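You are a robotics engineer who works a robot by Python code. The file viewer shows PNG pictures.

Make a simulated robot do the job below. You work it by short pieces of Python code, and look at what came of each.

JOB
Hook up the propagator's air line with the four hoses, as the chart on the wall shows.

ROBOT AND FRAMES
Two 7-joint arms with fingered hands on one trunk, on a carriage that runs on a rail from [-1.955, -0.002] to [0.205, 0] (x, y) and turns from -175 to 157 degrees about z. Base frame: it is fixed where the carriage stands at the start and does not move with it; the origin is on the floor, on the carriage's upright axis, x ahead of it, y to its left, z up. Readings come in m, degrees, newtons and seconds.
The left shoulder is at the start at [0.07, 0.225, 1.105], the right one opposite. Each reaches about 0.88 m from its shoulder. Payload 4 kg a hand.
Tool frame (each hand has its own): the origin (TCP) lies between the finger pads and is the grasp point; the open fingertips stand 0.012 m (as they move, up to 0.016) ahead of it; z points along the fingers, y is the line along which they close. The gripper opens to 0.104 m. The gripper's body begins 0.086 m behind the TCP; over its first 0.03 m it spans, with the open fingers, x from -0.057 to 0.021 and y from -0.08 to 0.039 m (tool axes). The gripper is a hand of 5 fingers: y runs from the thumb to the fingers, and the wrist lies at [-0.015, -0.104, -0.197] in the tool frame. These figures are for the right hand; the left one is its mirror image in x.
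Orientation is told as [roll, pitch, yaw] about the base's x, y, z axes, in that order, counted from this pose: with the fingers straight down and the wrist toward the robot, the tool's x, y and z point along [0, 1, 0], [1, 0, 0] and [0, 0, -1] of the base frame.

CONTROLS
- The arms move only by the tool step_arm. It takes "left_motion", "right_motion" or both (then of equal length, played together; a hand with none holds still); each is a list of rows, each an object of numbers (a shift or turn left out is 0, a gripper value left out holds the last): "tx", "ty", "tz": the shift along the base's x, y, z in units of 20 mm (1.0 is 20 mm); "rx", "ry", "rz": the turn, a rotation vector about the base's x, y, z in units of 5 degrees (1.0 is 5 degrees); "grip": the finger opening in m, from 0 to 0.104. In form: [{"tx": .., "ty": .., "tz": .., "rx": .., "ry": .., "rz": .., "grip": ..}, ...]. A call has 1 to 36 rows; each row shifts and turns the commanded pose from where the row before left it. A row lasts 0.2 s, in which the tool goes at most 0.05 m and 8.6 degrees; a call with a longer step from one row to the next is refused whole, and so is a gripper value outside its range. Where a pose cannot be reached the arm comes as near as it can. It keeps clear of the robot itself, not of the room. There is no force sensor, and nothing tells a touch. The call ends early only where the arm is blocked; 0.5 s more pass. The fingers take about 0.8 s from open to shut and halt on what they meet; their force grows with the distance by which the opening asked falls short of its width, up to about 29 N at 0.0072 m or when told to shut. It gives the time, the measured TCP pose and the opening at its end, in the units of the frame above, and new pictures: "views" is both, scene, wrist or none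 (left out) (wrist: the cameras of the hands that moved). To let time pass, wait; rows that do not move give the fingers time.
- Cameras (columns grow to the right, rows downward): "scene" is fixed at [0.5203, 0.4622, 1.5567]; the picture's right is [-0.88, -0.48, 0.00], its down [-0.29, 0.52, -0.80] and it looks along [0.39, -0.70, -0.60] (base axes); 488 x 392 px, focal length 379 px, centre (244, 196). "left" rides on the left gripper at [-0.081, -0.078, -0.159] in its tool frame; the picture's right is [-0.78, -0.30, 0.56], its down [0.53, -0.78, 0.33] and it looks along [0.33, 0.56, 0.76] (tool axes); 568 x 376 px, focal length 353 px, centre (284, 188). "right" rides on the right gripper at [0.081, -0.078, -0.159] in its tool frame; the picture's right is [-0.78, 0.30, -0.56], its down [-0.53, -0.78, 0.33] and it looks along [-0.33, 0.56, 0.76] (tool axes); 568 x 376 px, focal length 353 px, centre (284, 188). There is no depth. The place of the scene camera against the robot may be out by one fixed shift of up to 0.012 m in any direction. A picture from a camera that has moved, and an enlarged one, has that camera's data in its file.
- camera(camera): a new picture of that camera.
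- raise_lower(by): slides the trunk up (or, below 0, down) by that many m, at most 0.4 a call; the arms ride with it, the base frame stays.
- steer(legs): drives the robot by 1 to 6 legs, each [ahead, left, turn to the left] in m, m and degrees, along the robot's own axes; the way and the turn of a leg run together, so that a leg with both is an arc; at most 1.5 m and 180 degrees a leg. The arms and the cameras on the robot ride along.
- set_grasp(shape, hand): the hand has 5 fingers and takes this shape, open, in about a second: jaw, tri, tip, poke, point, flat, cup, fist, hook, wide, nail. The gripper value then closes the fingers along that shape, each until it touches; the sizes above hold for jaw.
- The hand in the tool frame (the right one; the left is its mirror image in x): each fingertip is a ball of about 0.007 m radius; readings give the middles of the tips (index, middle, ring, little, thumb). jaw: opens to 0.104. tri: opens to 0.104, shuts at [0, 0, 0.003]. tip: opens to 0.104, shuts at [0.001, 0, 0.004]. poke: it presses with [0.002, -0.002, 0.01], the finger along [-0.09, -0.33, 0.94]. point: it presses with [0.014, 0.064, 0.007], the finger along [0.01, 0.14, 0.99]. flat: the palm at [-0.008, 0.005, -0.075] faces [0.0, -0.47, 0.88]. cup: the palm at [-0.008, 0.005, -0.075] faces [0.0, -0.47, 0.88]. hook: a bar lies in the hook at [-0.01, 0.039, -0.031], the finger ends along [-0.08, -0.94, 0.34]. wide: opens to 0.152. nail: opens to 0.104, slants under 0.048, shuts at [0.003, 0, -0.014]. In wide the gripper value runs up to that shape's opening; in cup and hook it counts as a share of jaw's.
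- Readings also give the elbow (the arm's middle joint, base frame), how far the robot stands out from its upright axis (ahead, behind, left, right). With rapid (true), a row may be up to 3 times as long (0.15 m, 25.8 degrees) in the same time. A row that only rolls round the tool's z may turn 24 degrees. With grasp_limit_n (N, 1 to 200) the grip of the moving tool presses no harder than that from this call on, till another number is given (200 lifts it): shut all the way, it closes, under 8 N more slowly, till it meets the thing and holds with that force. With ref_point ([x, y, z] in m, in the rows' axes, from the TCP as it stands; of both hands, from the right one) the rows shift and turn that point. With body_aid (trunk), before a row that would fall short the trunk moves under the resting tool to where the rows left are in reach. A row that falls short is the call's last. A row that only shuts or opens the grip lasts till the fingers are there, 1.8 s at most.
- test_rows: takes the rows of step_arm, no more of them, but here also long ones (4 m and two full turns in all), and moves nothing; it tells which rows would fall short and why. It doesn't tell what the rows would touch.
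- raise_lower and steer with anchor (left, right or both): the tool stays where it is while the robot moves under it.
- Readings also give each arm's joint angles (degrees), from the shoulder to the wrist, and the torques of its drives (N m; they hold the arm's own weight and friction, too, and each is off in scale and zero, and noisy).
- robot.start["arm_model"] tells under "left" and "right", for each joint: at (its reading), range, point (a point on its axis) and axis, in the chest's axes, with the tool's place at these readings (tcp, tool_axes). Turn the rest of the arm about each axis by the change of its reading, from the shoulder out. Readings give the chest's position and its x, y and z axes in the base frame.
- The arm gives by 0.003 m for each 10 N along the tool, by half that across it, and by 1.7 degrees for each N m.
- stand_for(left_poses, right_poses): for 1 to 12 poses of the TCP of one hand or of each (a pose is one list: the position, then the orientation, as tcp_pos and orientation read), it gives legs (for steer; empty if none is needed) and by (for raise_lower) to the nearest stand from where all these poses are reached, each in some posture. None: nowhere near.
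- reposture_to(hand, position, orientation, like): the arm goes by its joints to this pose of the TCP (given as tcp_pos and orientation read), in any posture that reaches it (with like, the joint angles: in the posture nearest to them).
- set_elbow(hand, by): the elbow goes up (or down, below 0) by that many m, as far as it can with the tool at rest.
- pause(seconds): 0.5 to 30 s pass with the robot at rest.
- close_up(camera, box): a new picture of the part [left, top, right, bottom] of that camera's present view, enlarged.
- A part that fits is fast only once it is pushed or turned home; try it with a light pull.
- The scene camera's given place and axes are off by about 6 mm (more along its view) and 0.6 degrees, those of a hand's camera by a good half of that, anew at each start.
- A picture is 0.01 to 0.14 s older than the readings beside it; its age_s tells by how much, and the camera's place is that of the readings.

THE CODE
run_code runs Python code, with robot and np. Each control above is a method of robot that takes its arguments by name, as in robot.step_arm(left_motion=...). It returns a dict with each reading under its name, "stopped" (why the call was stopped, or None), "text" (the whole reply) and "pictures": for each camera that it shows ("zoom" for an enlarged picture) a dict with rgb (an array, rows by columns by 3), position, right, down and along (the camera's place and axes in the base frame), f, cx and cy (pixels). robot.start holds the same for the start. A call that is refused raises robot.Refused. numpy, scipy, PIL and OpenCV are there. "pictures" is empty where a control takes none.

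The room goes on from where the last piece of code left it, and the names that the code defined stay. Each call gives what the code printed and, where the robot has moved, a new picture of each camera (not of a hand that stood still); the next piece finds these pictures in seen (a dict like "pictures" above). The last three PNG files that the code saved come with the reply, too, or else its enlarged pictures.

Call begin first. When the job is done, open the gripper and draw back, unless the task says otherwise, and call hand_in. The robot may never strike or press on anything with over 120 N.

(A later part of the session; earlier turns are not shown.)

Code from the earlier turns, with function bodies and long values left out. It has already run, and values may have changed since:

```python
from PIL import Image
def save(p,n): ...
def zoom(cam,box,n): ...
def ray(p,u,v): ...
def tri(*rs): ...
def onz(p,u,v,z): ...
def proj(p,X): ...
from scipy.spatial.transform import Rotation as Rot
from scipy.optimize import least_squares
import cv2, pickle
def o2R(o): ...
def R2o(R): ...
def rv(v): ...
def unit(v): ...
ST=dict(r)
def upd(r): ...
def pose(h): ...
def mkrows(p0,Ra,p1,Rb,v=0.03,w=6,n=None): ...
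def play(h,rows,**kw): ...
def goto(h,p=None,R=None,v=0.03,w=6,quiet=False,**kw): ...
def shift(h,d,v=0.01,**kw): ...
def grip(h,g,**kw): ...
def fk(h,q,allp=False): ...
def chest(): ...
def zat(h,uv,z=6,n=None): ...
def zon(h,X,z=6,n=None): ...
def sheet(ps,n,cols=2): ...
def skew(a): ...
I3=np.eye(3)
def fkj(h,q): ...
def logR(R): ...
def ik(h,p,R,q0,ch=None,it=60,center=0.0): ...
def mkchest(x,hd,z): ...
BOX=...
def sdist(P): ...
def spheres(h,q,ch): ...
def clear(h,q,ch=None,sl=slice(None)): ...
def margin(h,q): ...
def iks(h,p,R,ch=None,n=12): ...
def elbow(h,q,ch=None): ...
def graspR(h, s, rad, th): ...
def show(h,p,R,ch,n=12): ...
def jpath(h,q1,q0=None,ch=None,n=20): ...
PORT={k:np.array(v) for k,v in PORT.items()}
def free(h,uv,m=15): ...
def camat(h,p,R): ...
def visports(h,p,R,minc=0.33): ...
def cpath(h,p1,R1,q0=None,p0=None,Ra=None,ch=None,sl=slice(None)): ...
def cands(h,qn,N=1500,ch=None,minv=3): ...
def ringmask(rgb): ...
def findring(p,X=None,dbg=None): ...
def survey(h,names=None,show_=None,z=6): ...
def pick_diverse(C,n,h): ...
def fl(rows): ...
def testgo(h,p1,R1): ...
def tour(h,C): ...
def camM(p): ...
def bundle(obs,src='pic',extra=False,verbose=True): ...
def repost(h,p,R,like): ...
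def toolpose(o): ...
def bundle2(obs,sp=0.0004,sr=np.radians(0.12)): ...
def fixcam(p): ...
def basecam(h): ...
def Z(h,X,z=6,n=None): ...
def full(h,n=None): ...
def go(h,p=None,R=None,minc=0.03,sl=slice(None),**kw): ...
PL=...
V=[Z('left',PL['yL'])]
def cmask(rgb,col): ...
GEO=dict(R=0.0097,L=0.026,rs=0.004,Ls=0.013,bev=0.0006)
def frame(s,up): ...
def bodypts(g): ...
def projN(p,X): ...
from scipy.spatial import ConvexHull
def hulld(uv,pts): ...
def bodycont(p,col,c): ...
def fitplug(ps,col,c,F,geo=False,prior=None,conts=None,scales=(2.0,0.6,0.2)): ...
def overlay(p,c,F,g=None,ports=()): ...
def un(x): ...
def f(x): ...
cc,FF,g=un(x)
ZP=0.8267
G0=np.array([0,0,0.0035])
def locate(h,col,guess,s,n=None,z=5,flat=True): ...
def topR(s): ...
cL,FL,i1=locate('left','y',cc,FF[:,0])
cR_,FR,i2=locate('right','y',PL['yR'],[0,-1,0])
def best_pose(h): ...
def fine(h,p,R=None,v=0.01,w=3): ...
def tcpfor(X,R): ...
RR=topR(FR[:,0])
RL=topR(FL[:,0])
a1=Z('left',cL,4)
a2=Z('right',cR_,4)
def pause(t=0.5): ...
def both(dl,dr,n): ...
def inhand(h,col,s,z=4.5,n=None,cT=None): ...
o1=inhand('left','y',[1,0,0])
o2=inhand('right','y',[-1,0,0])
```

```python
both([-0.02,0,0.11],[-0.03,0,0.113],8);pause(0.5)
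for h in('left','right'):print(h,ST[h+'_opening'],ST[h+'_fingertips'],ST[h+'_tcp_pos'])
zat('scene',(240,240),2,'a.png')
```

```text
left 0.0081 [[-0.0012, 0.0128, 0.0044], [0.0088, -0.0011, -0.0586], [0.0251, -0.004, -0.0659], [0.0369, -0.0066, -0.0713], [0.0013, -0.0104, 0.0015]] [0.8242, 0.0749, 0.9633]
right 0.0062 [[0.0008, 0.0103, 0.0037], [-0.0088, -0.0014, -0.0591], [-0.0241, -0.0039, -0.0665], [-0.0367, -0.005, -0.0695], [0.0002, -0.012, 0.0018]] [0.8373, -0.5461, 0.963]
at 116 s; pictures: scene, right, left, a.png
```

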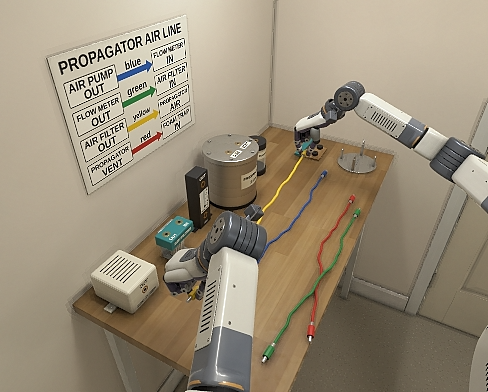

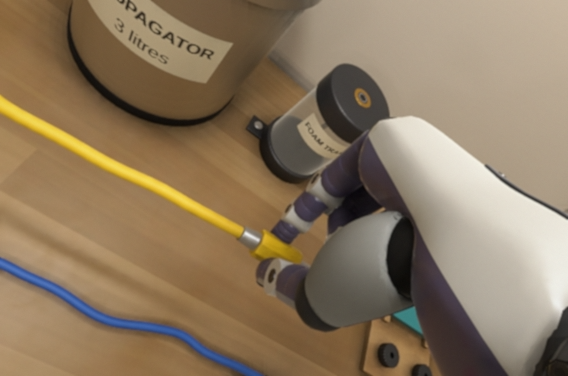

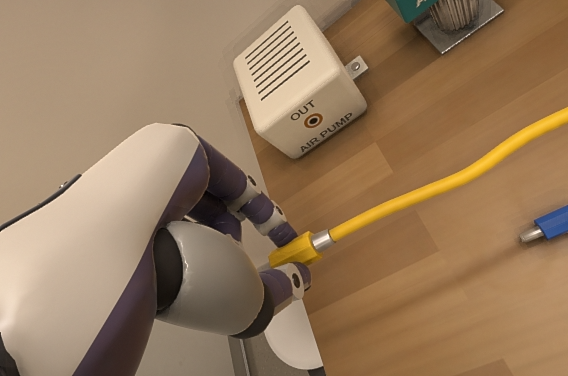

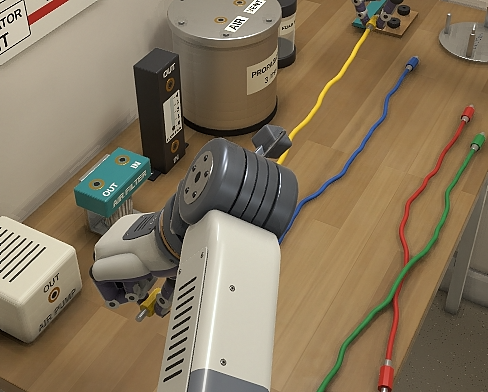

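```python
both([-0.05,0,0.1],[-0.06,0,0.1],8);both([0,-0.0,0.0],[0,0.12,0.0],10);pause(0.5)
for h in('left','right'):print(h,ST[h+'_opening'],ST[h+'_fingertips'],ST[h+'_tcp_pos'],ST[h+'_joint angles'])
o1=inhand('left','y',[1,0,0]);o2=inhand('right','y',[-1,0,0]);sheet([o1[2],o2[2]],'a.png')
```

```text
left 0.0082 [[-0.0012, 0.0128, 0.0044], [0.0088, -0.0011, -0.0586], [0.0251, -0.004, -0.0659], [0.0369, -0.0066, -0.0713], [-0.0006, -0.011, 0.0018]] [0.7762, 0.0727, 1.0642] [93.6, 27.3, -67.8, 100.7, -118.7, 101.1, -113.6]
right 0.0064 [[0.0008, 0.0103, 0.0037], [-0.0088, -0.0014, -0.0591], [-0.0241, -0.0039, -0.0665], [-0.0367, -0.005, -0.0695], [0.0042, -0.0116, 0.0022]] [0.7761, -0.4262, 1.0608] [75.6, 66.5, -43.6, 93.5, 72.7, -87.9, 17.6]
left in hand c mm [-2.1  1.4  6.1] s [ 0.9978  0.0078 -0.0659] side [-0.0006  0.994   0.1092] (0.44, 0.461)
right in hand c mm [ 1.4 -0.6  3.4] s [-0.9683 -0.1499 -0.1998] side [-0.0803  0.9443 -0.3193] (0.43, 0.376)
at 123 s; pictures: scene, right, left, a.png
```

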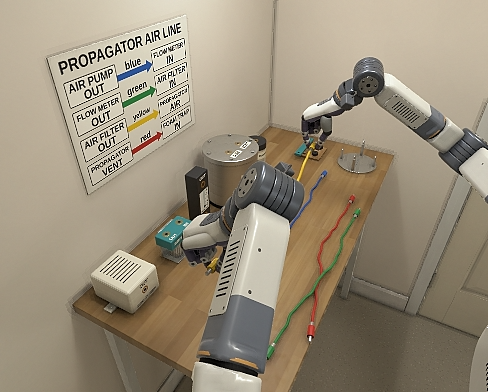

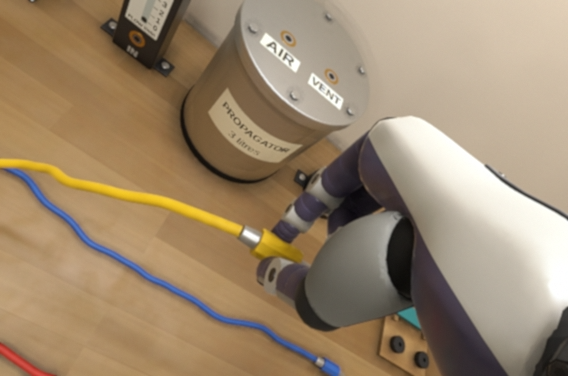

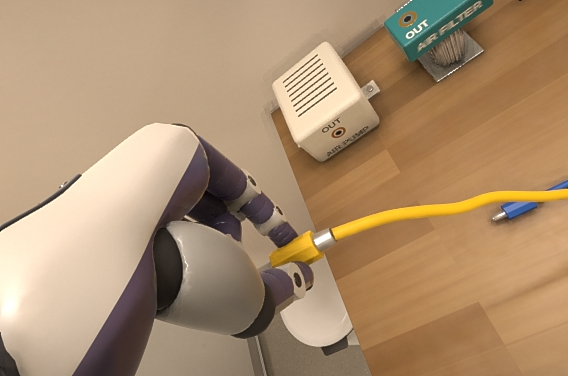

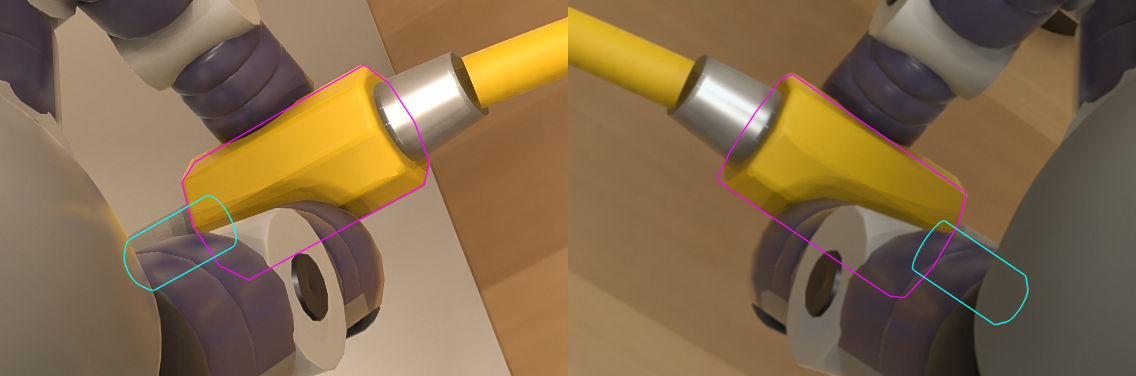

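```python
both([0,0,0],[0,-0.118,0],8)
pl,_=pose('left');pr,_=pose('right')
both(np.array([0.745,0.073,0.88])-pl,np.array([0.735,-0.544,0.88])-pr,14);pause(0.5)
for h in('left','right'):print(h,ST[h+'_opening'],ST[h+'_tcp_pos'],ST[h+'_joint angles'],clear(h,ST[h+'_joint angles'],sl=slice(12,None)))
```

```text
left 0.0082 [0.744, 0.0734, 0.8774] [76.0, 32.8, -78.9, 113.3, -136.0, 90.7, -102.2] (0.153, 'table', 'base')
right 0.0062 [0.7365, -0.5424, 0.8803] [51.8, 85.3, -53.3, 90.1, 85.6, -51.3, 2.4] (0.155, 'table', 'base')
at 133 s; pictures: scene, right, left
```

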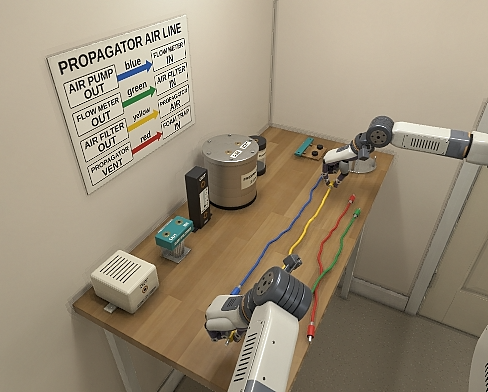

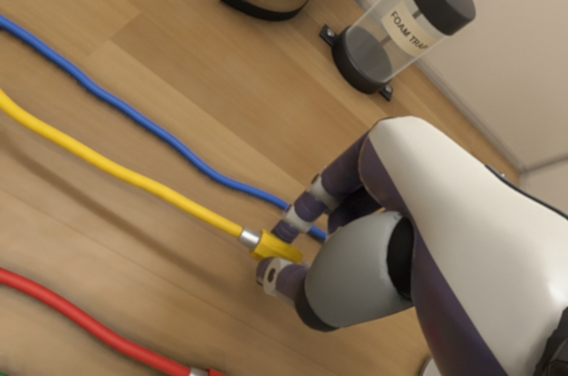

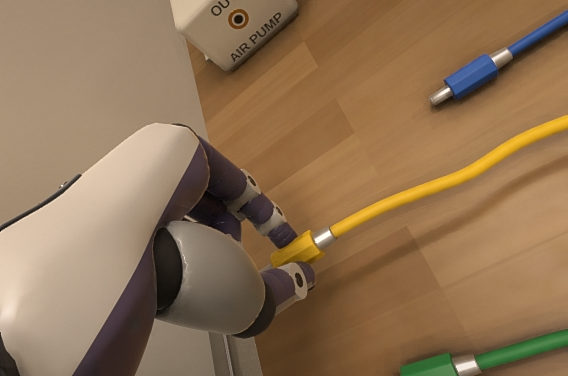

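```python
both([0,0,0.8335-pose('left')[0][2]],[0,0,0.833-pose('right')[0][2]],8)
for h in('left','right'):print(h,ST[h+'_tcp_pos'])
upd(robot.step_arm(left_motion=[{'grip':0.032}],right_motion=[{'grip':0.032}]));pause(0.5)
both([0,0,0.04],[0,0,0.04],4);both([0,0,0.12],[0,0,0.14],6)
for hd in(20,30,40,50):
  for zc in(1.1,1.2):
    ch=mkchest(0.2,hd,zc);print('--',hd,zc)
    for nm,X,R in(('pick',[0.812,-0.06,0.83],graspR('right',[0,1,0],[0,0,1],75)),('pump0',[0.968,0.056,0.86],graspR('right',[1,0,0],[0,0,1],75)),('pump30',[0.968,0.056,0.86],graspR('right',[1,0,0],[0,-.58,1],75))):
        for q in [q for q in iks('right',X,R,ch,16) if q[0]>10 and q[2]<0][:3]: print(nm,np.round(q),round(margin('right',q)),np.round(elbow('right',q,ch),2))
```

```text
left [0.7452, 0.0737, 0.8343]
right [0.7356, -0.5446, 0.8317]
-- 20 1.1
pick [  66.   65.  -76.  117. -136.   64.  -95.] 27 [ 0.58 -0.42  1.04]
pick [ 25.  43. -20. 117.  32. -85.  57.] 27 [ 0.54 -0.36  0.88]
pick [ 40.  58. -44. 117.  40. -74.  73.] 27 [ 0.56 -0.41  0.96]
pump0 [  86.   -7. -104.    9. -115.   97.  -49.] 7 [ 0.63 -0.01  1.07]
pump30 [ 85.  22. -85.  53.  70. -88. 149.] 23 [ 0.68 -0.18  1.08]
pump30 [  62.    1.   -9.   53.   -3. -107.  121.] 8 [ 0.64 -0.08  0.96]
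-- 20 1.2
pick [ 32.  56. -50. 110.  29. -62.  76.] 34 [ 0.55 -0.4   1.03]
pick [ 60.  62. -86. 110.  30. -54.  93.] 34 [ 0.59 -0.41  1.11]
pick [  68.   62.  -95.  110. -150.   52.  -83.] 14 [ 0.6  -0.4   1.13]
pump30 [  76.   19.  -85.   47. -114.   79.  -32.] 36 [ 0.67 -0.17  1.12]
pump30 [ 75.  19. -82.  47.  64. -80. 148.] 24 [ 0.67 -0.17  1.12]
pump30 [ 61.  12. -41.  47.  27. -92. 136.] 23 [ 0.65 -0.14  1.05]
-- 30 1.1
pick [  91.   82. -107.  124. -137.   57.  -86.] 20 [ 0.6  -0.42  1.1 ]
pick [ 38.  80. -50. 124.  43. -63.  86.] 20 [ 0.59 -0.42  1.05]
pick [ 55.  82. -69. 124.  43. -60.  89.] 20 [ 0.59 -0.42  1.07]
pump0 [  92.   21. -108.   47. -108.  102.  -30.] 13 [ 0.71 -0.09  1.11]
pump30 [  93.   40. -101.   68.  -99.   83.  -23.] 32 [ 0.71 -0.2   1.11]
pump30 [  77.   39.  -71.   68. -118.   96.  -27.] 19 [ 0.71 -0.2   1.04]
pump30 [ 77.  39. -71.  68.  63. -95. 153.] 19 [ 0.71 -0.2   1.05]
-- 30 1.2
pick [ 25.  73. -51. 116.  28. -55.  91.] 28 [ 0.58 -0.41  1.1 ]
pick [ 49.  76. -78. 116.  27. -51.  99.] 28 [ 0.6  -0.4   1.14]
pick [  65.   77.  -97.  116. -154.   50.  -76.] 10 [ 0.61 -0.4   1.16]
pump0 [  81.   17. -105.   38. -114.   95.  -30.] 20 [ 0.7  -0.06  1.14]
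pump0 [  75.   17.  -87.   38.   50. -100.  147.] 15 [ 0.69 -0.07  1.12]
pump0 [  60.    7.  -26.   38.  -13. -106.  128.] 9 [ 0.65 -0.04  1.04]
pump30 [  68.   37.  -71.   63. -122.   86.  -27.] 29 [ 0.7  -0.19  1.1 ]
pump30 [ 54.  29. -39.  63.  34. -96. 142.] 19 [ 0.67 -0.17  1.03]
pump30 [ 73.  38. -80.  63.  64. -82. 155.] 17 [ 0.7  -0.19  1.12]
-- 40 1.1
pick [  13.  106.  -41.  129. -142.   45.  -71.] 15 [ 0.61 -0.38  1.18]
pick [  61.   99.  -82.  129. -139.   52.  -84.] 15 [ 0.59 -0.41  1.12]
pick [ 33. 101. -57. 129.  40. -49. 102.] 15 [ 0.6  -0.4   1.15]
pump0 [  98.   38. -117.   63. -103.  101.  -23.] 14 [ 0.74 -0.1   1.13]
pump30 [  88.   58.  -92.   79. -105.   88.  -21.] 27 [ 0.73 -0.22  1.09]
pump30 [ 82.  58. -82.  79.  71. -91. 158.] 14 [ 0.73 -0.22  1.07]
pump30 [  60.   52.  -47.   79.   53. -104.  152.] 11 [ 0.72 -0.2   1.  ]
-- 40 1.2
pick [ 24.  91. -62. 121.  20. -45. 113.] 23 [ 0.63 -0.38  1.19]
pick [ 48.  91. -86. 121.  20. -46. 113.] 23 [ 0.63 -0.38  1.19]
pick [  61.   91.  -98.  121. -160.   46.  -68.] 4 [ 0.62 -0.38  1.19]
pump0 [  80.   37. -102.   57. -116.   98.  -22.] 17 [ 0.73 -0.09  1.15]
pump0 [  80.   37. -101.   56.   63.  -99.  158.] 14 [ 0.73 -0.09  1.15]
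pump30 [  66.   55.  -75.   74. -116.   83.  -21.] 32 [ 0.72 -0.21  1.12]
pump30 [ 47.  47. -40.  74.  45. -95. 150.] 20 [ 0.7  -0.19  1.05]
pump30 [  40.   38.  -20.   74.   29. -102.  140.] 13 [ 0.67 -0.16  1.  ]
-- 50 1.1
pick [  58.  116.  -87.  132. -143.   43.  -78.] 12 [ 0.59 -0.38  1.17]
pick [  85.  118. -105.  132. -138.   51.  -91.] 12 [ 0.57 -0.4   1.11]
pick [ 58. 116. -87. 132.  37. -43. 102.] 12 [ 0.59 -0.38  1.17]
pump0 [  95.   58. -107.   75.   69. -107.  160.] 8 [ 0.76 -0.12  1.11]
pump30 [  86.   75.  -89.   87. -105.   88.  -19.] 27 [ 0.73 -0.22  1.09]
pump30 [ 62.  74. -59.  87.  68. -94. 158.] 14 [ 0.73 -0.22  1.06]
-- 50 1.2
pick [ 24. 105. -76. 124.   5. -39. 138.] 20 [ 0.66 -0.32  1.26]
pick [  62.  105. -107.  124.   13.  -40.  122.] 20 [ 0.63 -0.35  1.23]
pump0 [  86.   53. -113.   69. -109.   95.  -16.] 20 [ 0.76 -0.09  1.18]
pump0 [  71.   55.  -87.   69. -123.  103.  -20.] 12 [ 0.75 -0.11  1.13]
pump0 [  62.   54.  -71.   69.   48. -108.  156.] 7 [ 0.74 -0.11  1.11]
pump30 [  82.   72. -102.   83. -105.   72.  -16.] 43 [ 0.74 -0.2   1.18]
pump30 [  70.   72.  -86.   83. -109.   76.  -17.] 39 [ 0.74 -0.21  1.16]
pump30 [ 42.  68. -46.  83.  60. -86. 158.] 14 [ 0.72 -0.21  1.1 ]
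at 141 s; pictures: scene, right, left
```

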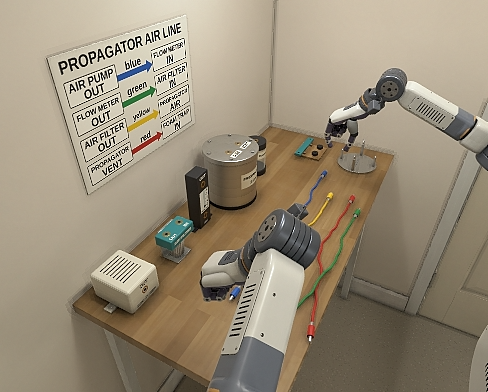

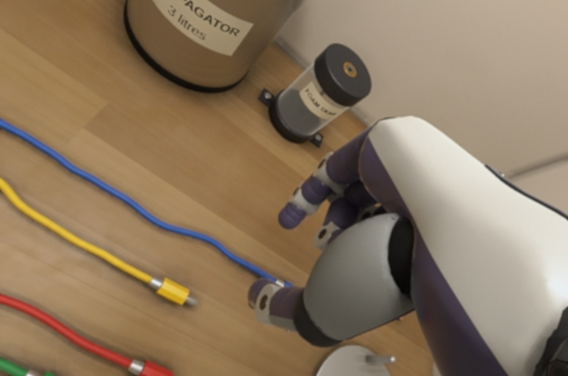

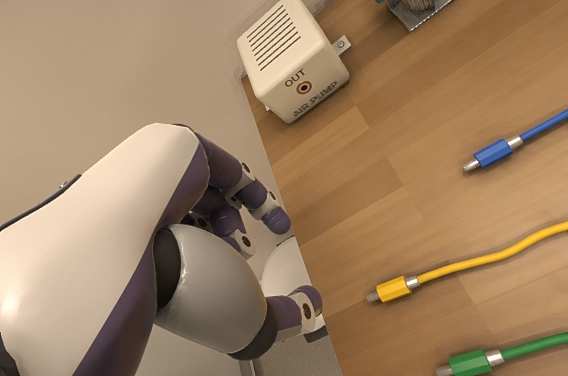

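```python
go('left',[0.72,0.25,1.1],o2R([0,-15,0]))
R=o2R([40,-45,20]);print(cpath('left',[0.74,0.36,1.15],R),camat('left',np.array([0.74,0.36,1.15]),R)['along'])
for o in([0,-55,60],[0,-50,70],[-30,-40,80],[-50,-30,70]):
    R=o2R(o);p=np.array([0.66,0.5,1.15]);print(o,cpath('left',p,R),camat('left',p,R)['along'])
```

```text
left at [0.7184 0.2475 1.1017] [-0.1, -14.8, 0.5] err mm [-1.6 -2.5  1.7] deg 0.52 q [90.8, 62.3, -57.7, 125.1, -116.1, 90.7, -123.6]
(array([ 136.9,   45.2, -128.7,  123.8, -145.8,  113. ,  -97.5]), np.float64(0.0008), 2, (0.293, 'table', 'cam')) [0.3648 0.9217 0.132 ]
[0, -55, 60] (array([ 148.5,   78.8, -136.3,  135. , -162. ,  112.1,  -92.3]), np.float64(0.0333), 2, (0.308, 'table', 't1')) [0.1873 0.9821 0.0208]
[0, -50, 70] (array([ 155.7,   64.5, -145. ,  128.4, -149.3,  113. ,  -78.1]), np.float64(0.036), 2, (0.308, 'table', 't1')) [ 0.0133  0.998  -0.0616]
[-30, -40, 80] (array([  96. ,   86.3,  -72.9,  134.7, -159.6,  108.7,  -81.3]), np.float64(0.0), 4, (0.307, 'table', 't1')) [ 0.2608  0.9263 -0.2721]
[-50, -30, 70] (array([  85.6,  108.7,  -65.2,  136.2, -148.1,   64.7,  -66.6]), np.float64(0.0), 7, (0.309, 'table', 't1')) [ 0.6418  0.6757 -0.3627]
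at 142 s; pictures: scene, left
```

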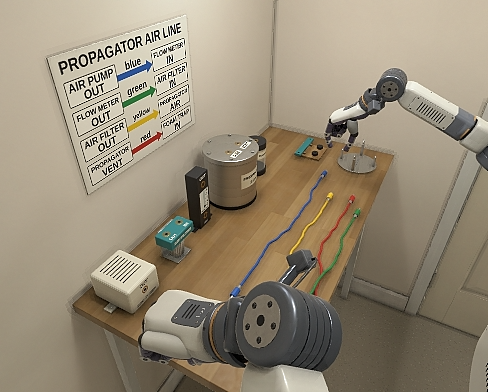

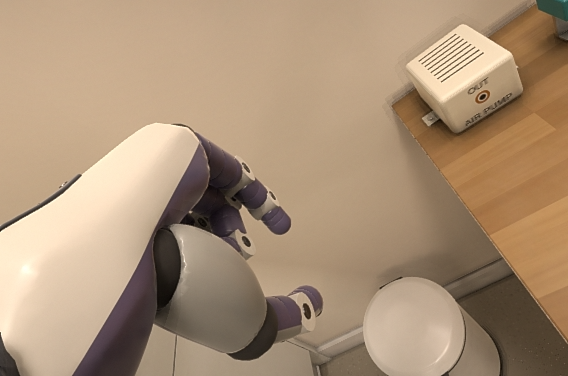

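```python
for p,o in(([0.74,0.42,1.1],[-30,-35,70]),([0.76,0.42,1.1],[0,-30,45]),([0.76,0.45,1.08],[-20,-30,60])):
    R=o2R(o);print(o,cpath('left',p,R),camat('left',np.array(p),R)['along'])
go('left',[0.76,0.45,1.08],o2R([-20,-30,60]))
```

```text
[-30, -35, 70] (array([  94.8,   73.1,  -81. ,  129.4, -159.4,  104.8,  -71.8]), np.float64(0.0), 5, (0.302, 'table', 't1')) [ 0.4083  0.8412 -0.3545]
[0, -30, 45] (array([ 101.7,   67.7,  -82.3,  118.7, -146. ,  102.5, -100. ]), np.float64(0.0), 12, (0.305, 'table', 't1')) [ 0.3788  0.8438 -0.3802]
[-20, -30, 60] (array([  91.1,   75.7,  -76. ,  121.9, -151.8,   94.6,  -83.3]), np.float64(0.0), 12, (0.302, 'table', 't1')) [ 0.4068  0.8018 -0.4378]
left at [0.7612 0.4502 1.0792] [-19.9, -30.0, 59.7] err mm [ 1.2  0.2 -0.8] deg 0.26 q [78.2, 74.4, -61.6, 121.7, -154.0, 95.9, -86.7]
at 145 s; pictures: scene, left
```

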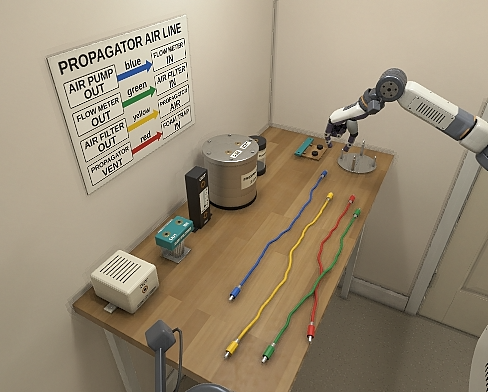

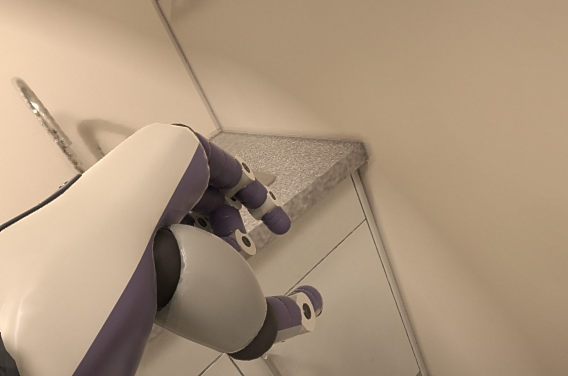

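```python
p=full('left')
for uv in((362,143),(220,131)):
    o,d=ray(p,*uv);print(o+d*(1.14-o[0])/d[0])
go('left',[0.78,0.3,1.08],o2R([0,-20,0]))
upd(robot.set_grasp(shape='tri',hand='right'));grip('right',0.034)
go('right',[0.78,-0.36,1.05],graspR('right',[0,1,0],[0,0,1],75))
p,R=pose('right')
q,e=ik('right',p,R,[70,60,-60,100,-120,70,-140]);print(q,e,jpath('right',q))
for q in iks('right',p,R,n=20):print(np.round(q),np.round(elbow('right',q),2),jpath('right',q))
```

```text
[1.14   0.7807 0.908 ]
[1.14   1.4163 0.9101]
left at [0.7819 0.3005 1.0799] [0.3, -20.2, 0.0] err mm [ 1.9  0.5 -0.1] deg 0.36 q [84.2, 67.4, -60.1, 117.5, -123.6, 74.4, -131.4]
opening 0.0354 [[0.0086, 0.0238, 0.0035], [-0.0088, 0.0242, 0.0042], [-0.0248, -0.0069, -0.0542], [-0.0361, -0.0084, -0.0616], [-0.0001, -0.0241, 0.0015]]
right at [ 0.7785 -0.3604  1.0479] [15.2, 0.0, 0.1] err mm [-1.5 -0.4 -2.1] deg 0.22 q [70.8, 65.4, -41.7, 96.6, 80.3, -81.8, 30.3]
[  77.4164   68.1404  -51.5519   96.7513  -96.4773   77.7698 -149.1476] 1.8172128940368482e-06 ((0.128, 'prop', 'm1'), array([ 0.7785, -0.464 ,  1.0479]), array([ 0.8942, -0.2378,  1.3675]))
[-30. 118.  32.  97. 113. -47.  26.] [ 0.37 -0.52  1.25] ((0.134, 'prop', 'm1'), array([ 0.7138, -0.4966,  1.0138]), array([ 0.7792, -0.36  ,  1.061 ]))
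[ 64.  62. -32.  97.  76. -87.  29.] [ 0.43 -0.52  1.05] ((0.135, 'prop', 'm1'), array([ 0.7785, -0.3604,  1.0479]), array([ 0.7793, -0.3594,  1.0495]))
[-43. 112.  53.  97. 103. -56.  30.] [ 0.37 -0.54  1.2 ] ((0.134, 'prop', 'm1'), array([ 0.7132, -0.5033,  1.0135]), array([ 0.7792, -0.36  ,  1.061 ]))
[  69.   65.  -40.   97. -100.   82. -150.] [ 0.42 -0.53  1.07] ((0.129, 'prop', 'm1'), array([ 0.7785, -0.4619,  1.0479]), array([ 0.895 , -0.2353,  1.3737]))
[ -33.  116.   37.   97.  -70.   49. -153.] [ 0.37 -0.53  1.23] ((0.124, 'prop', 'm1'), array([ 0.7785, -0.6527,  1.0461]), array([ 0.8188, -0.3515,  1.3113]))
[123. -19. 110.  97. -81. -81. -72.] [ 0.55 -0.14  1.28] ((0.135, 'prop', 'm1'), array([ 0.6469, -0.675 ,  1.0479]), array([ 0.8144, -0.36  ,  1.4834]))
[116. -21. 101.  97. 105.  88. 110.] [ 0.56 -0.13  1.25] ((0.135, 'prop', 'm1'), array([ 0.3624, -0.7575,  1.0479]), array([ 0.8069, -0.2549,  1.6444]))
at 152 s; pictures: scene, right, left
```

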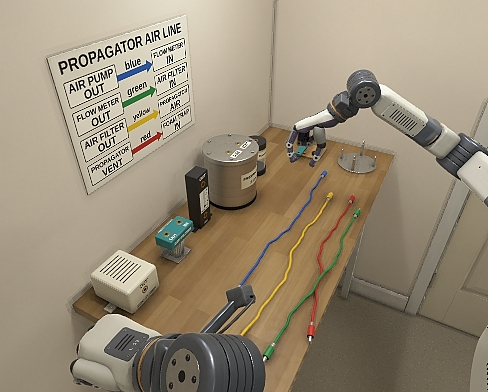

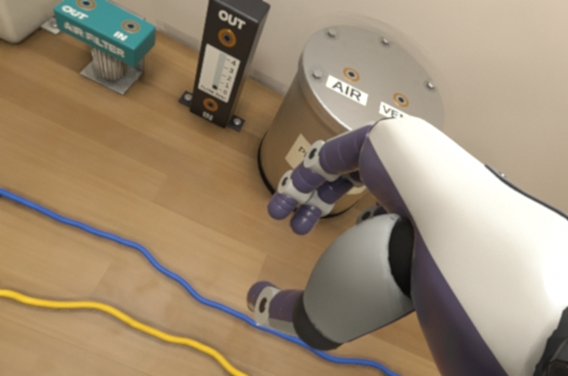

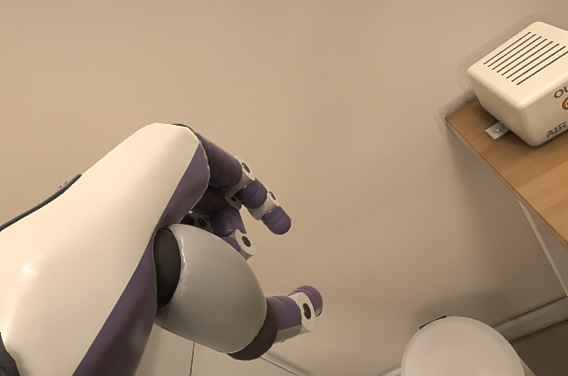

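```python
BOX['counter']=([-0.6,0.77,0],[1.2,1.5,0.915]);BOX['tap']=([-0.6,1.15,0],[1.2,1.6,1.4])
def jrows(h,qs,step=5):
    cp,cR=chest();q0=np.array(ST[h+'_joint angles']);P=[]
    for q1 in qs:
        n=int(np.ceil(np.abs(np.array(q1)-q0).max()/step))
        for t in np.linspace(0,1,n+1)[(1 if P else 0):]:
            p,R,_,_=fkj(h,q0+(np.array(q1)-q0)*t);P.append((cR@p+cp,cR@R))
        q0=np.array(q1,float)
    rows=[]
    for a,b in zip(P[:-1],P[1:]):rows+=mkrows(a[0],a[1],b[0],b[1],0.04,8)
    return rows
def jgo(h,qs,minc=0.06,step=6):
    q0=ST[h+'_joint angles']
    for q in qs:
        c=jpath(h,q,q0)[0];q0=q
        if c[0]<minc:raise RuntimeError(str(c))
    r=play(h,jrows(h,qs,step));print(h,'jgo',ST[h+'_tcp_pos'],ST[h+'_orientation'],ST[h+'_joint angles']);return r
qt,e=ik('right',[0.78,-0.3,1.05],graspR('right',[0,1,0],[0,0,1],75),[75,62,-60,100,-110,72,-135]);print(qt,jpath('right',qt))
jgo('right',[qt])
```

```text
[  81.1718   63.4627  -55.8263  101.7701 -100.3616   78.7242 -139.2622] ((0.129, 'prop', 'm1'), array([ 0.7769, -0.4389,  1.0495]), array([ 0.897 , -0.1804,  1.3673]))
right jgo [0.7809, -0.3007, 1.052] [14.6, 0.1, 0.0] [88.2, 64.9, -65.0, 101.3, -97.9, 75.4, -139.1]
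at 165 s; pictures: scene, right
```

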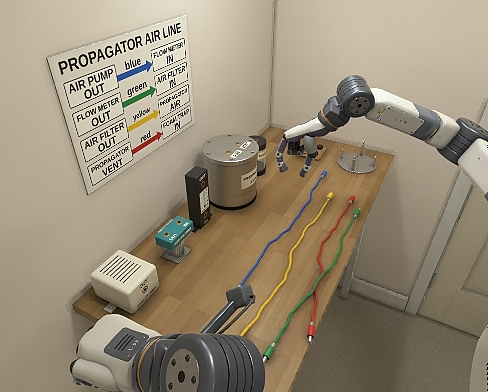

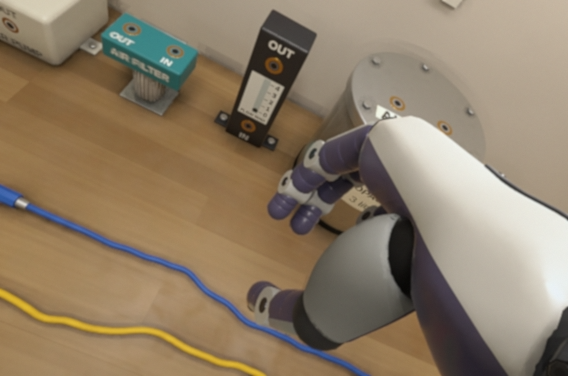

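```python
def turn(a,minc=0.06):
    cp,cR=chest();best=(9,)
    for t in np.linspace(0,a,12):
        for h in('left','right'):
            c=clear(h,ST[h+'_joint angles'],(cp,rv([0,0,t])@cR))
            if c[0]<best[0]:best=c+(h,t)
    print('sweep',best)
    if best[0]<minc:raise RuntimeError('sweep')
    r=upd(robot.steer(legs=[[0,0,float(a)]]));print(ST['robot x, y, heading'],ST['chest position']);return r
def lift(by): r=upd(robot.raise_lower(by=float(by)));print(ST['chest position'],ST['trunk travel left (down, up)']);return r
def portcheck(h,names=None):
    if names is None:names=visports(h,*pose(h),0.25)
    for k in names:
        p=Z(h,PORT[k]);f=findring(p,PORT[k])
        if f is None:print(k,'-');continue
        o,d=ray(p,*f['c']);e=(o+d*((PORT[k]-o)@d))-PORT[k];print(h,k,'seen - known mm',np.round(e*1000,1))
lift(0.05);turn(25);portcheck('right');portcheck('left')
```

```text
[0.2001, 0.0012, 1.1564] [-0.65, 0.29]
sweep (0.179, 'prop', 'm1', 'right', np.float64(0.0))
[0.197, 0.003, 25.6] [0.1996, 0.0002, 1.156]
at 168 s; pictures: scene, right, left
```

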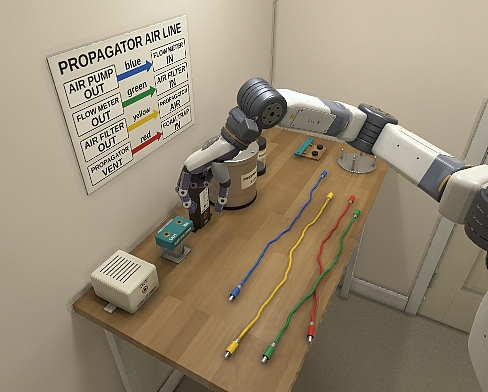

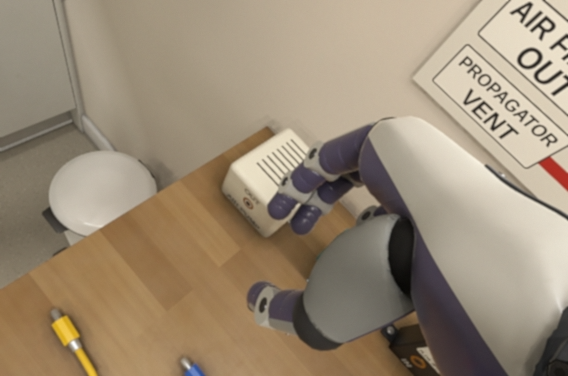

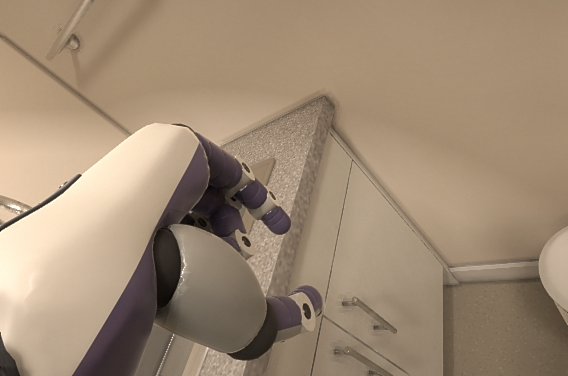

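```python
TH=75
go('right',PL['bL']+[0,-0.01,0.09],graspR('right',[0,1,0],[0,0,1],TH));portcheck('right')
c,F,i1=locate('right','b',PL['bL'],[0,1,0])
Rg=graspR('right',F[:,0]*[1,1,0],[0,0,1],TH)
def gpoint(c,F,gc=-0.0025,up=0.0015): return c+unit(F[:,0]*[1,1,0])*gc+[0,0,up]
go('right',tcpfor(gpoint(c,F),Rg)+[0,0,0.025],Rg,sl=slice(12,None))
c,F,i2=locate('right','b',c,F[:,0]);sheet([i1,i2],'a.png')
```

```text
right at [ 0.8143 -0.0687  0.9176] [15.0, -0.1, -0.1] err mm [ 2.3  0.  -2.4] deg 0.14 q [68.7, 76.5, -76.2, 122.0, -131.6, 64.0, -95.5]
right pump seen - known mm [ 1.5 -0.5  1.4]
right fout seen - known mm [ 0.9 -0.4  1.6]
right fin seen - known mm [ 0.9 -0.3  1.6]
right b c [ 0.8145 -0.0597  0.8267] s [ 0.0429  0.9991 -0.0025] roll -0.1 (0.37, 0.363)
right at [ 0.8126 -0.0606  0.8575] [14.7, 0.2, -2.2] err mm [-1.8  2.5  0.9] deg 0.45 q [64.7, 73.2, -82.4, 119.6, -141.8, 60.5, -86.7]
right b c [ 0.8126 -0.059   0.8267] s [0.14   0.9902 0.    ] roll -0.1 (0.32, 0.582)
at 171 s; pictures: scene, right, a.png
```

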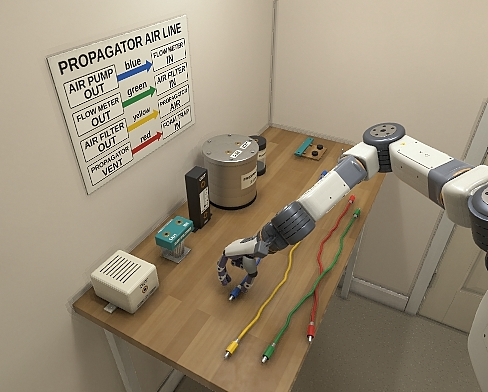

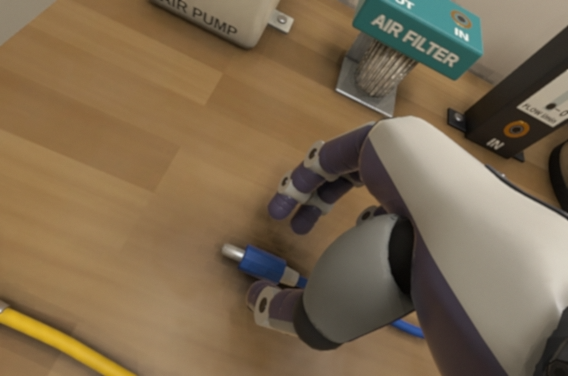

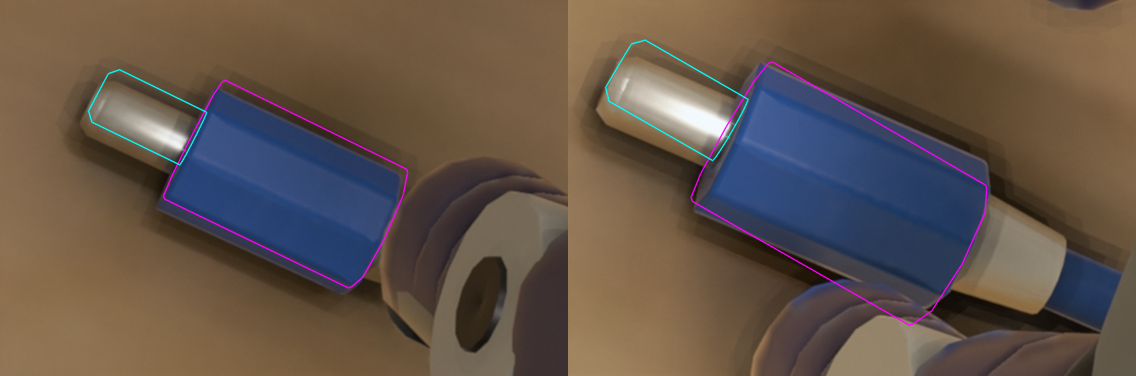

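```python
p=Z('right',c,6);a=np.asarray(p['rgb'])
for v in range(60,300,8):print(v,a[v,290],end=' | ')
print()
for uv in((300,330),(250,320),(520,10),(440,250),(120,110),(155,150),(140,190)):print(uv,a[uv[1],uv[0]])
save(p,'a.png')
```

```text
60 [84 64 41] | 68 [79 60 41] | 76 [73 56 39] | 84 [53 41 28] | 92 [80 70 74] | 100 [52 63 97] | 108 [53 64 97] | 116 [ 36  59 102] | 124 [ 41  65 111] | 132 [ 48  70 114] | 140 [ 47  71 112] | 148 [ 47  69 111] | 156 [ 46  68 111] | 164 [ 45  67 109] | 172 [ 45  67 109] | 180 [ 33  60 104] | 188 [37 59 99] | 196 [40 60 95] | 204 [39 59 94] | 212 [38 58 91] | 220 [39 58 91] | 228 [39 58 90] | 236 [39 55 86] | 244 [28 46 74] | 252 [62 60 67] | 260 [60 59 65] | 268 [107  91  82] | 276 [62 58 75] | 284 [81 64 62] | 292 [68 55 58] | 
(300, 330) [139 123  99]
(250, 320) [65 53 59]
(520, 10) [120  93  67]
(440, 250) [126 116 101]
(120, 110) [220 220 212]
(155, 150) [54 46 43]
(140, 190) [70 64 68]
at 171 s; pictures: a.png
```

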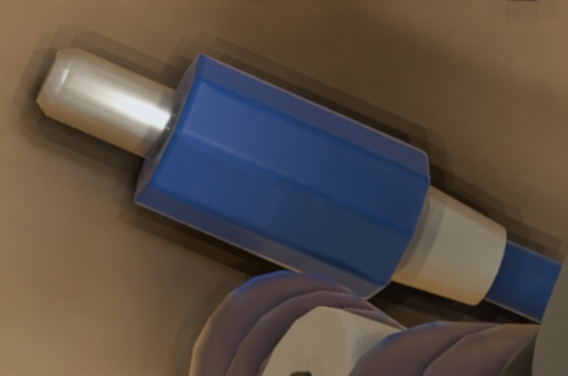

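```python
from scipy.ndimage import map_coordinates, gaussian_filter
_cm=cmask
def cmask(rgb,col):
    a=gaussian_filter(np.asarray(rgb).astype(np.float32),(0.8,0.8,0));R_,G_,B_=a[...,0],a[...,1],a[...,2]
    if col=='b':m=(B_>R_*1.05)&(G_>R_*0.97)&(B_>G_*1.05)&(B_>30)
    elif col=='g':m=(G_>R_*1.03)&(G_>B_*1.15)&(G_>25)
    else:return _cm(rgb,col)
    return cv2.morphologyEx(m.astype(np.uint8),cv2.MORPH_OPEN,np.ones((3,3),np.uint8))
TT=np.linspace(0,2*np.pi,32,endpoint=False)
def stempts(g): return np.concatenate([np.c_[np.full(32,x),r_*np.cos(TT),r_*np.sin(TT)] for x,r_ in((g['L']/2,g['rs']),(g['L']/2+g['Ls']-.0014,g['rs']),(g['L']/2+g['Ls'],g['rs']-.0011))])
def silsamples(p,c,F,step=4,useStem=True):
    parts=[bodypts(GEO),stempts(GEO)];uvs=[projN(p,P@F.T+c) for P in parts];Xs=[];Ns=[];Ws=[]
    fer=projN(p,np.concatenate([np.c_[np.full(32,x),r_*np.cos(TT),r_*np.sin(TT)] for x,r_ in((-0.013,0.0055),(-0.023,0.0045))])@F.T+c)
    for k,(P,uv) in enumerate(zip(parts,uvs)):
        if k==1 and not useStem:continue
        hv=ConvexHull(uv).vertices
        for a,b in zip(hv,np.roll(hv,-1)):
            L=np.linalg.norm(uv[b]-uv[a]);n=max(1,int(L/step)) if L>1.5 else 0
            if n==0:continue
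            t=(np.arange(n)+.5)/n;X=P[a]+t[:,None]*(P[b]-P[a]);u=uv[a]+t[:,None]*(uv[b]-uv[a]);d=(uv[b]-uv[a])/L
            ok=(hulld(uvs[1-k],u)>2)&(hulld(fer,u)>2)&(u[:,0]>8)&(u[:,1]>8)&(u[:,0]<p['rgb'].shape[1]-8)&(u[:,1]<p['rgb'].shape[0]-8)
            Xs.append(X[ok]);Ns.append(np.tile([d[1],-d[0]],(ok.sum(),1)));Ws.append(np.full(ok.sum(),k))
    return np.concatenate(Xs),np.concatenate(Ns),np.concatenate(Ws)
def refine(ps,c,F,prior=None,Wmm=(1.2,0.8,0.5,0.35,0.3),useStem=True):
    labs=[gaussian_filter(cv2.cvtColor(np.asarray(p['rgb']).astype(np.float32)/255,cv2.COLOR_RGB2Lab),(1,1,0)) for p in ps]
    for W in Wmm:
        D=[]
        for p,lab in zip(ps,labs):
            sc=p['f']/((c-p['position'])@p['along'])/1000;X,N,K=silsamples(p,c,F,max(1.5,sc*0.4),useStem);u=projN(p,X@F.T+c);w=max(2,int(W*sc));t=np.arange(-w-1,w+1.01,0.5)
            S_=u[:,None,:]+t[None,:,None]*N[:,None,:]-0.5
            pr=np.stack([map_coordinates(lab[...,i],[S_[...,1],S_[...,0]],order=1,mode='nearest') for i in range(3)],-1)
            gr=np.linalg.norm(pr[:,2:]-pr[:,:-2],axis=2);tt=t[1:-1];k=np.argmax(np.sqrt(gr)*np.exp(-0.25*(tt/w)**2),1);gm=gr[np.arange(len(k)),k]
            wt=np.clip(gm/2.0,0,1)*(k>0)*(k<len(tt)-1)*(gm>0.5)
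            D.append((p,X,N,u+tt[k][:,None]*N,wt,sc))
        def f(x):
            cc=c+x[:3];FF=F@Rot.from_rotvec(x[3:]).as_matrix()
            return np.concatenate([((projN(p,X@FF.T+cc)-T)*N).sum(1)/sc*wt for p,X,N,T,wt,sc in D])
        x=np.zeros(6)
        for it in range(3):
            w_=1/np.sqrt(1+(f(x)/(W*0.25))**2)**1.5
            x=least_squares(lambda x:np.r_[f(x)*w_,(prior(c+x[:3],F@Rot.from_rotvec(x[3:]).as_matrix()) if prior else []),x[3:]*0.5],x,x_scale=[.001]*3+[.05]*3,max_nfev=10).x
        r_=f(x);c=c+x[:3];F=F@Rot.from_rotvec(x[3:]).as_matrix()
    wt=np.concatenate([d[4] for d in D])
    return c,F,(round(float(((np.abs(r_)<0.1)&(wt>0.2)).mean()),2),round(float(np.median(np.abs(r_[wt>0.2]))),3))
def locate(h,col,guess,s,n=None,z=5,flat=True):
    p=Z(h,guess,z);ct,cen=bodycont(p,col,np.array(guess));c0=onz(p,*cen,ZP)
    p=Z(h,c0+unit(s)*0.003,6 if np.linalg.norm(c0-p['position'])>0.21 else 5.3);ct,cen=bodycont(p,col,c0);c0=onz(p,*cen,ZP)
    best=None;pr=lambda c,F:np.r_[(c[2]-ZP)*1000*(3 if flat else 0.1),F[2,0]*(30 if flat else 1),F[2,1]*(2 if flat else 0.1)]
    for a,ro in((-25,0),(0,0),(25,0),(0,22)):
        o=fitplug([p],col,c0,frame(rv([0,0,a])@unit(s),[0,0,1])@rv([ro,0,0]),prior=pr,conts=[ct]);o=refine([p],o[0],o[1],pr)
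        if best is None or o[2][0]>best[2][0]:best=o
    c,F,q_=best;print(h,col,'c',c,'s',F[:,0],'roll',round(np.degrees(np.arcsin(F[2,1])),1),q_,'rel tcp',np.round((c-p['TP'])*1000,1) if h!='scene' else '')
    im=overlay(p,c,F)
    if n:Image.fromarray(im).save(n)
    return c,F,im
c,F,i2=locate('right','b',c,[0,1,0]);c2,F2,i3=locate('scene','b',c,[0,1,0]);sheet([i2,i3],'a.png')
```

```text
right b c [ 0.8134 -0.059   0.8267] s [0.0108 0.9999 0.0006] roll 40.0 (0.78, 0.057) rel tcp [  0.9   2.1 -30.4]
scene b c [ 0.8117 -0.0592  0.8267] s [0.0283 0.9996 0.0003] roll 0.8 (0.84, 0.001) rel tcp
at 171 s; pictures: a.png
```

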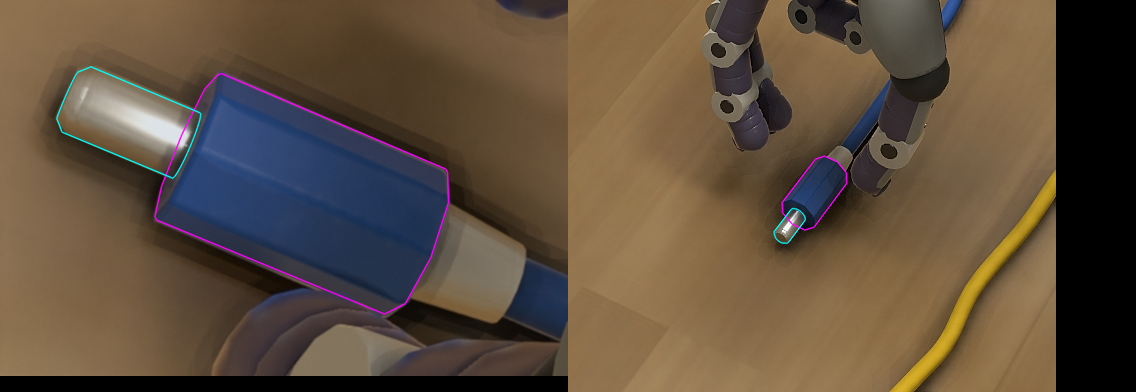

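```python
c,F,i1=locate('right','b',c,[0,1,0],flat=False)
Rg=graspR('right',F[:,0]*[1,1,0],[0,0,1],TH)
cg=np.array([0.813,-0.059,0.8275])
fine('right',tcpfor(gpoint(cg,F),Rg)+[0,0,0.004],Rg)
def relplug(h,col,c,F,z=5):
    p=Z(h,c+F[:,0]*0.003,z);ct,cen=bodycont(p,col,c);best=None
    o=refine([p],c,F,Wmm=(2.5,2,1.2,.8,.5,.35,.3));best=o
    o=fitplug([p],col,c,F,conts=[ct]);o=refine([p],o[0],o[1])
    if o[2][0]>best[2][0]:best=o
    c,F,q_=best;tp,R=p['TP'],p['TR'];return c,F,R.T@(c-tp),R.T@F,q_,overlay(p,c,F),tp,R
o=relplug('right','b',cg,F);print(o[0],o[1][:,0],'tool',o[2]*1000,o[3][:,0],o[4],'grasp pt - want',np.round((o[6]+o[7]@G0-gpoint(o[0],o[1]))*1000,1))
sheet([i1,o[5],Z('scene',c)],'a.png')
```

```text
right b c [ 0.8117 -0.0584  0.8309] s [ 0.0859  0.9824 -0.1656] roll 1.0 (0.71, 0.052) rel tcp [ -0.8   2.8 -26.2]
right fine err mm [ 0.4 -0.5  0.8] deg [ 0.  -0.1  0.1]
[ 0.8108 -0.0581  0.8308] [0.0079 0.9993 0.0361] tool [ 2.7313 -2.6774  7.3414] [ 0.9716 -0.0775  0.2236] (0.9, 0.007) grasp pt - want [ 2.4 -1.3  1.5]
at 172 s; pictures: scene, right, a.png
```

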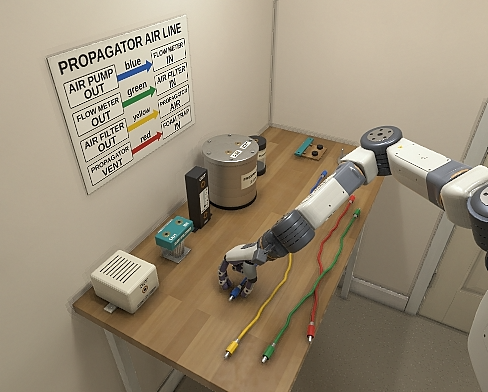

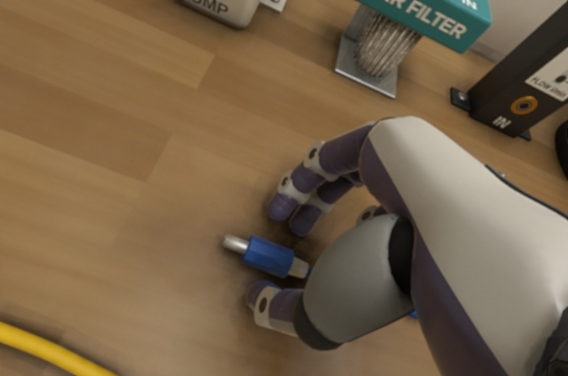

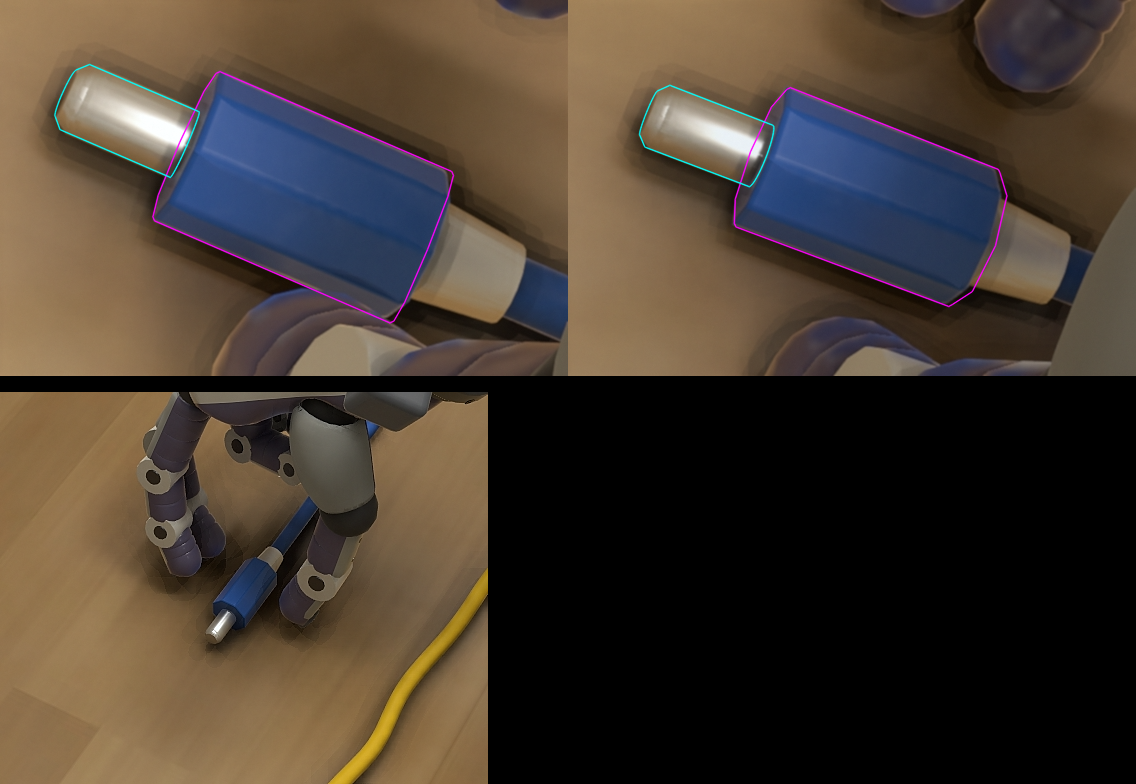

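```python
cY=np.array([0.8463,0.0716,0.8267]);FY=frame([-0.0366,0.9993,0],[0,0,1])
for Rr,Ls,rs in((0.00795,0.013,0.0035),(0.0081,0.013,0.0035),(0.0081,0.013,0.0036),(0.0082,0.013,0.0036)):
    GEO.update(R=Rr,Ls=Ls,rs=rs);out=[]
    for p in V[:3]:
        c_,F_,q_=refine([p],cY,FY,Wmm=(1.2,.8,.5,.35,.3,.25));out.append((round(float((c_-cY)@unit(cY-p['position']))*1000,1),q_,np.round(F_[:,0],3)))
    print(Rr,Ls,rs,out)
GEO.update(R=0.00795,Ls=0.013,rs=0.0035)
p=V[2];c_,F_,q_=refine([p],cY,FY);i1=overlay(p,c_,F_);p=V[1];c_,F_,q_=refine([p],cY,FY);i2=overlay(p,c_,F_)
sheet([cv2.resize(i,None,fx=2,fy=2,interpolation=cv2.INTER_CUBIC) for i in(i1,i2)],'a.png',1)
```

```text
0.00795 0.013 0.0035 [(-2.6, (0.98, 0.007), array([-0.032,  0.999, -0.005])), (-1.9, (0.97, 0.003), array([-0.026,  0.999, -0.023])), (-3.3, (0.96, 0.002), array([-0.051,  0.998,  0.031]))]
0.0081 0.013 0.0035 [(-1.0, (0.94, 0.002), array([-0.039,  0.999,  0.009])), (0.9, (0.96, 0.005), array([-0.04 ,  0.999,  0.013])), (1.1, (0.92, 0.002), array([-0.033,  0.999, -0.009]))]
0.0081 0.013 0.0036 [(-0.4, (1.0, 0.0), array([-0.036,  0.999,  0.001])), (0.9, (1.0, 0.004), array([-0.037,  0.999,  0.006])), (0.9, (1.0, 0.001), array([-0.034,  0.999, -0.002]))]
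0.0082 0.013 0.0036 [(-0.0, (0.98, 0.0), array([-0.038,  0.999,  0.005])), (2.0, (0.96, 0.004), array([-0.041,  0.999,  0.021])), (2.9, (0.98, 0.001), array([-0.028,  0.999, -0.016]))]
at 172 s; pictures: a.png
```

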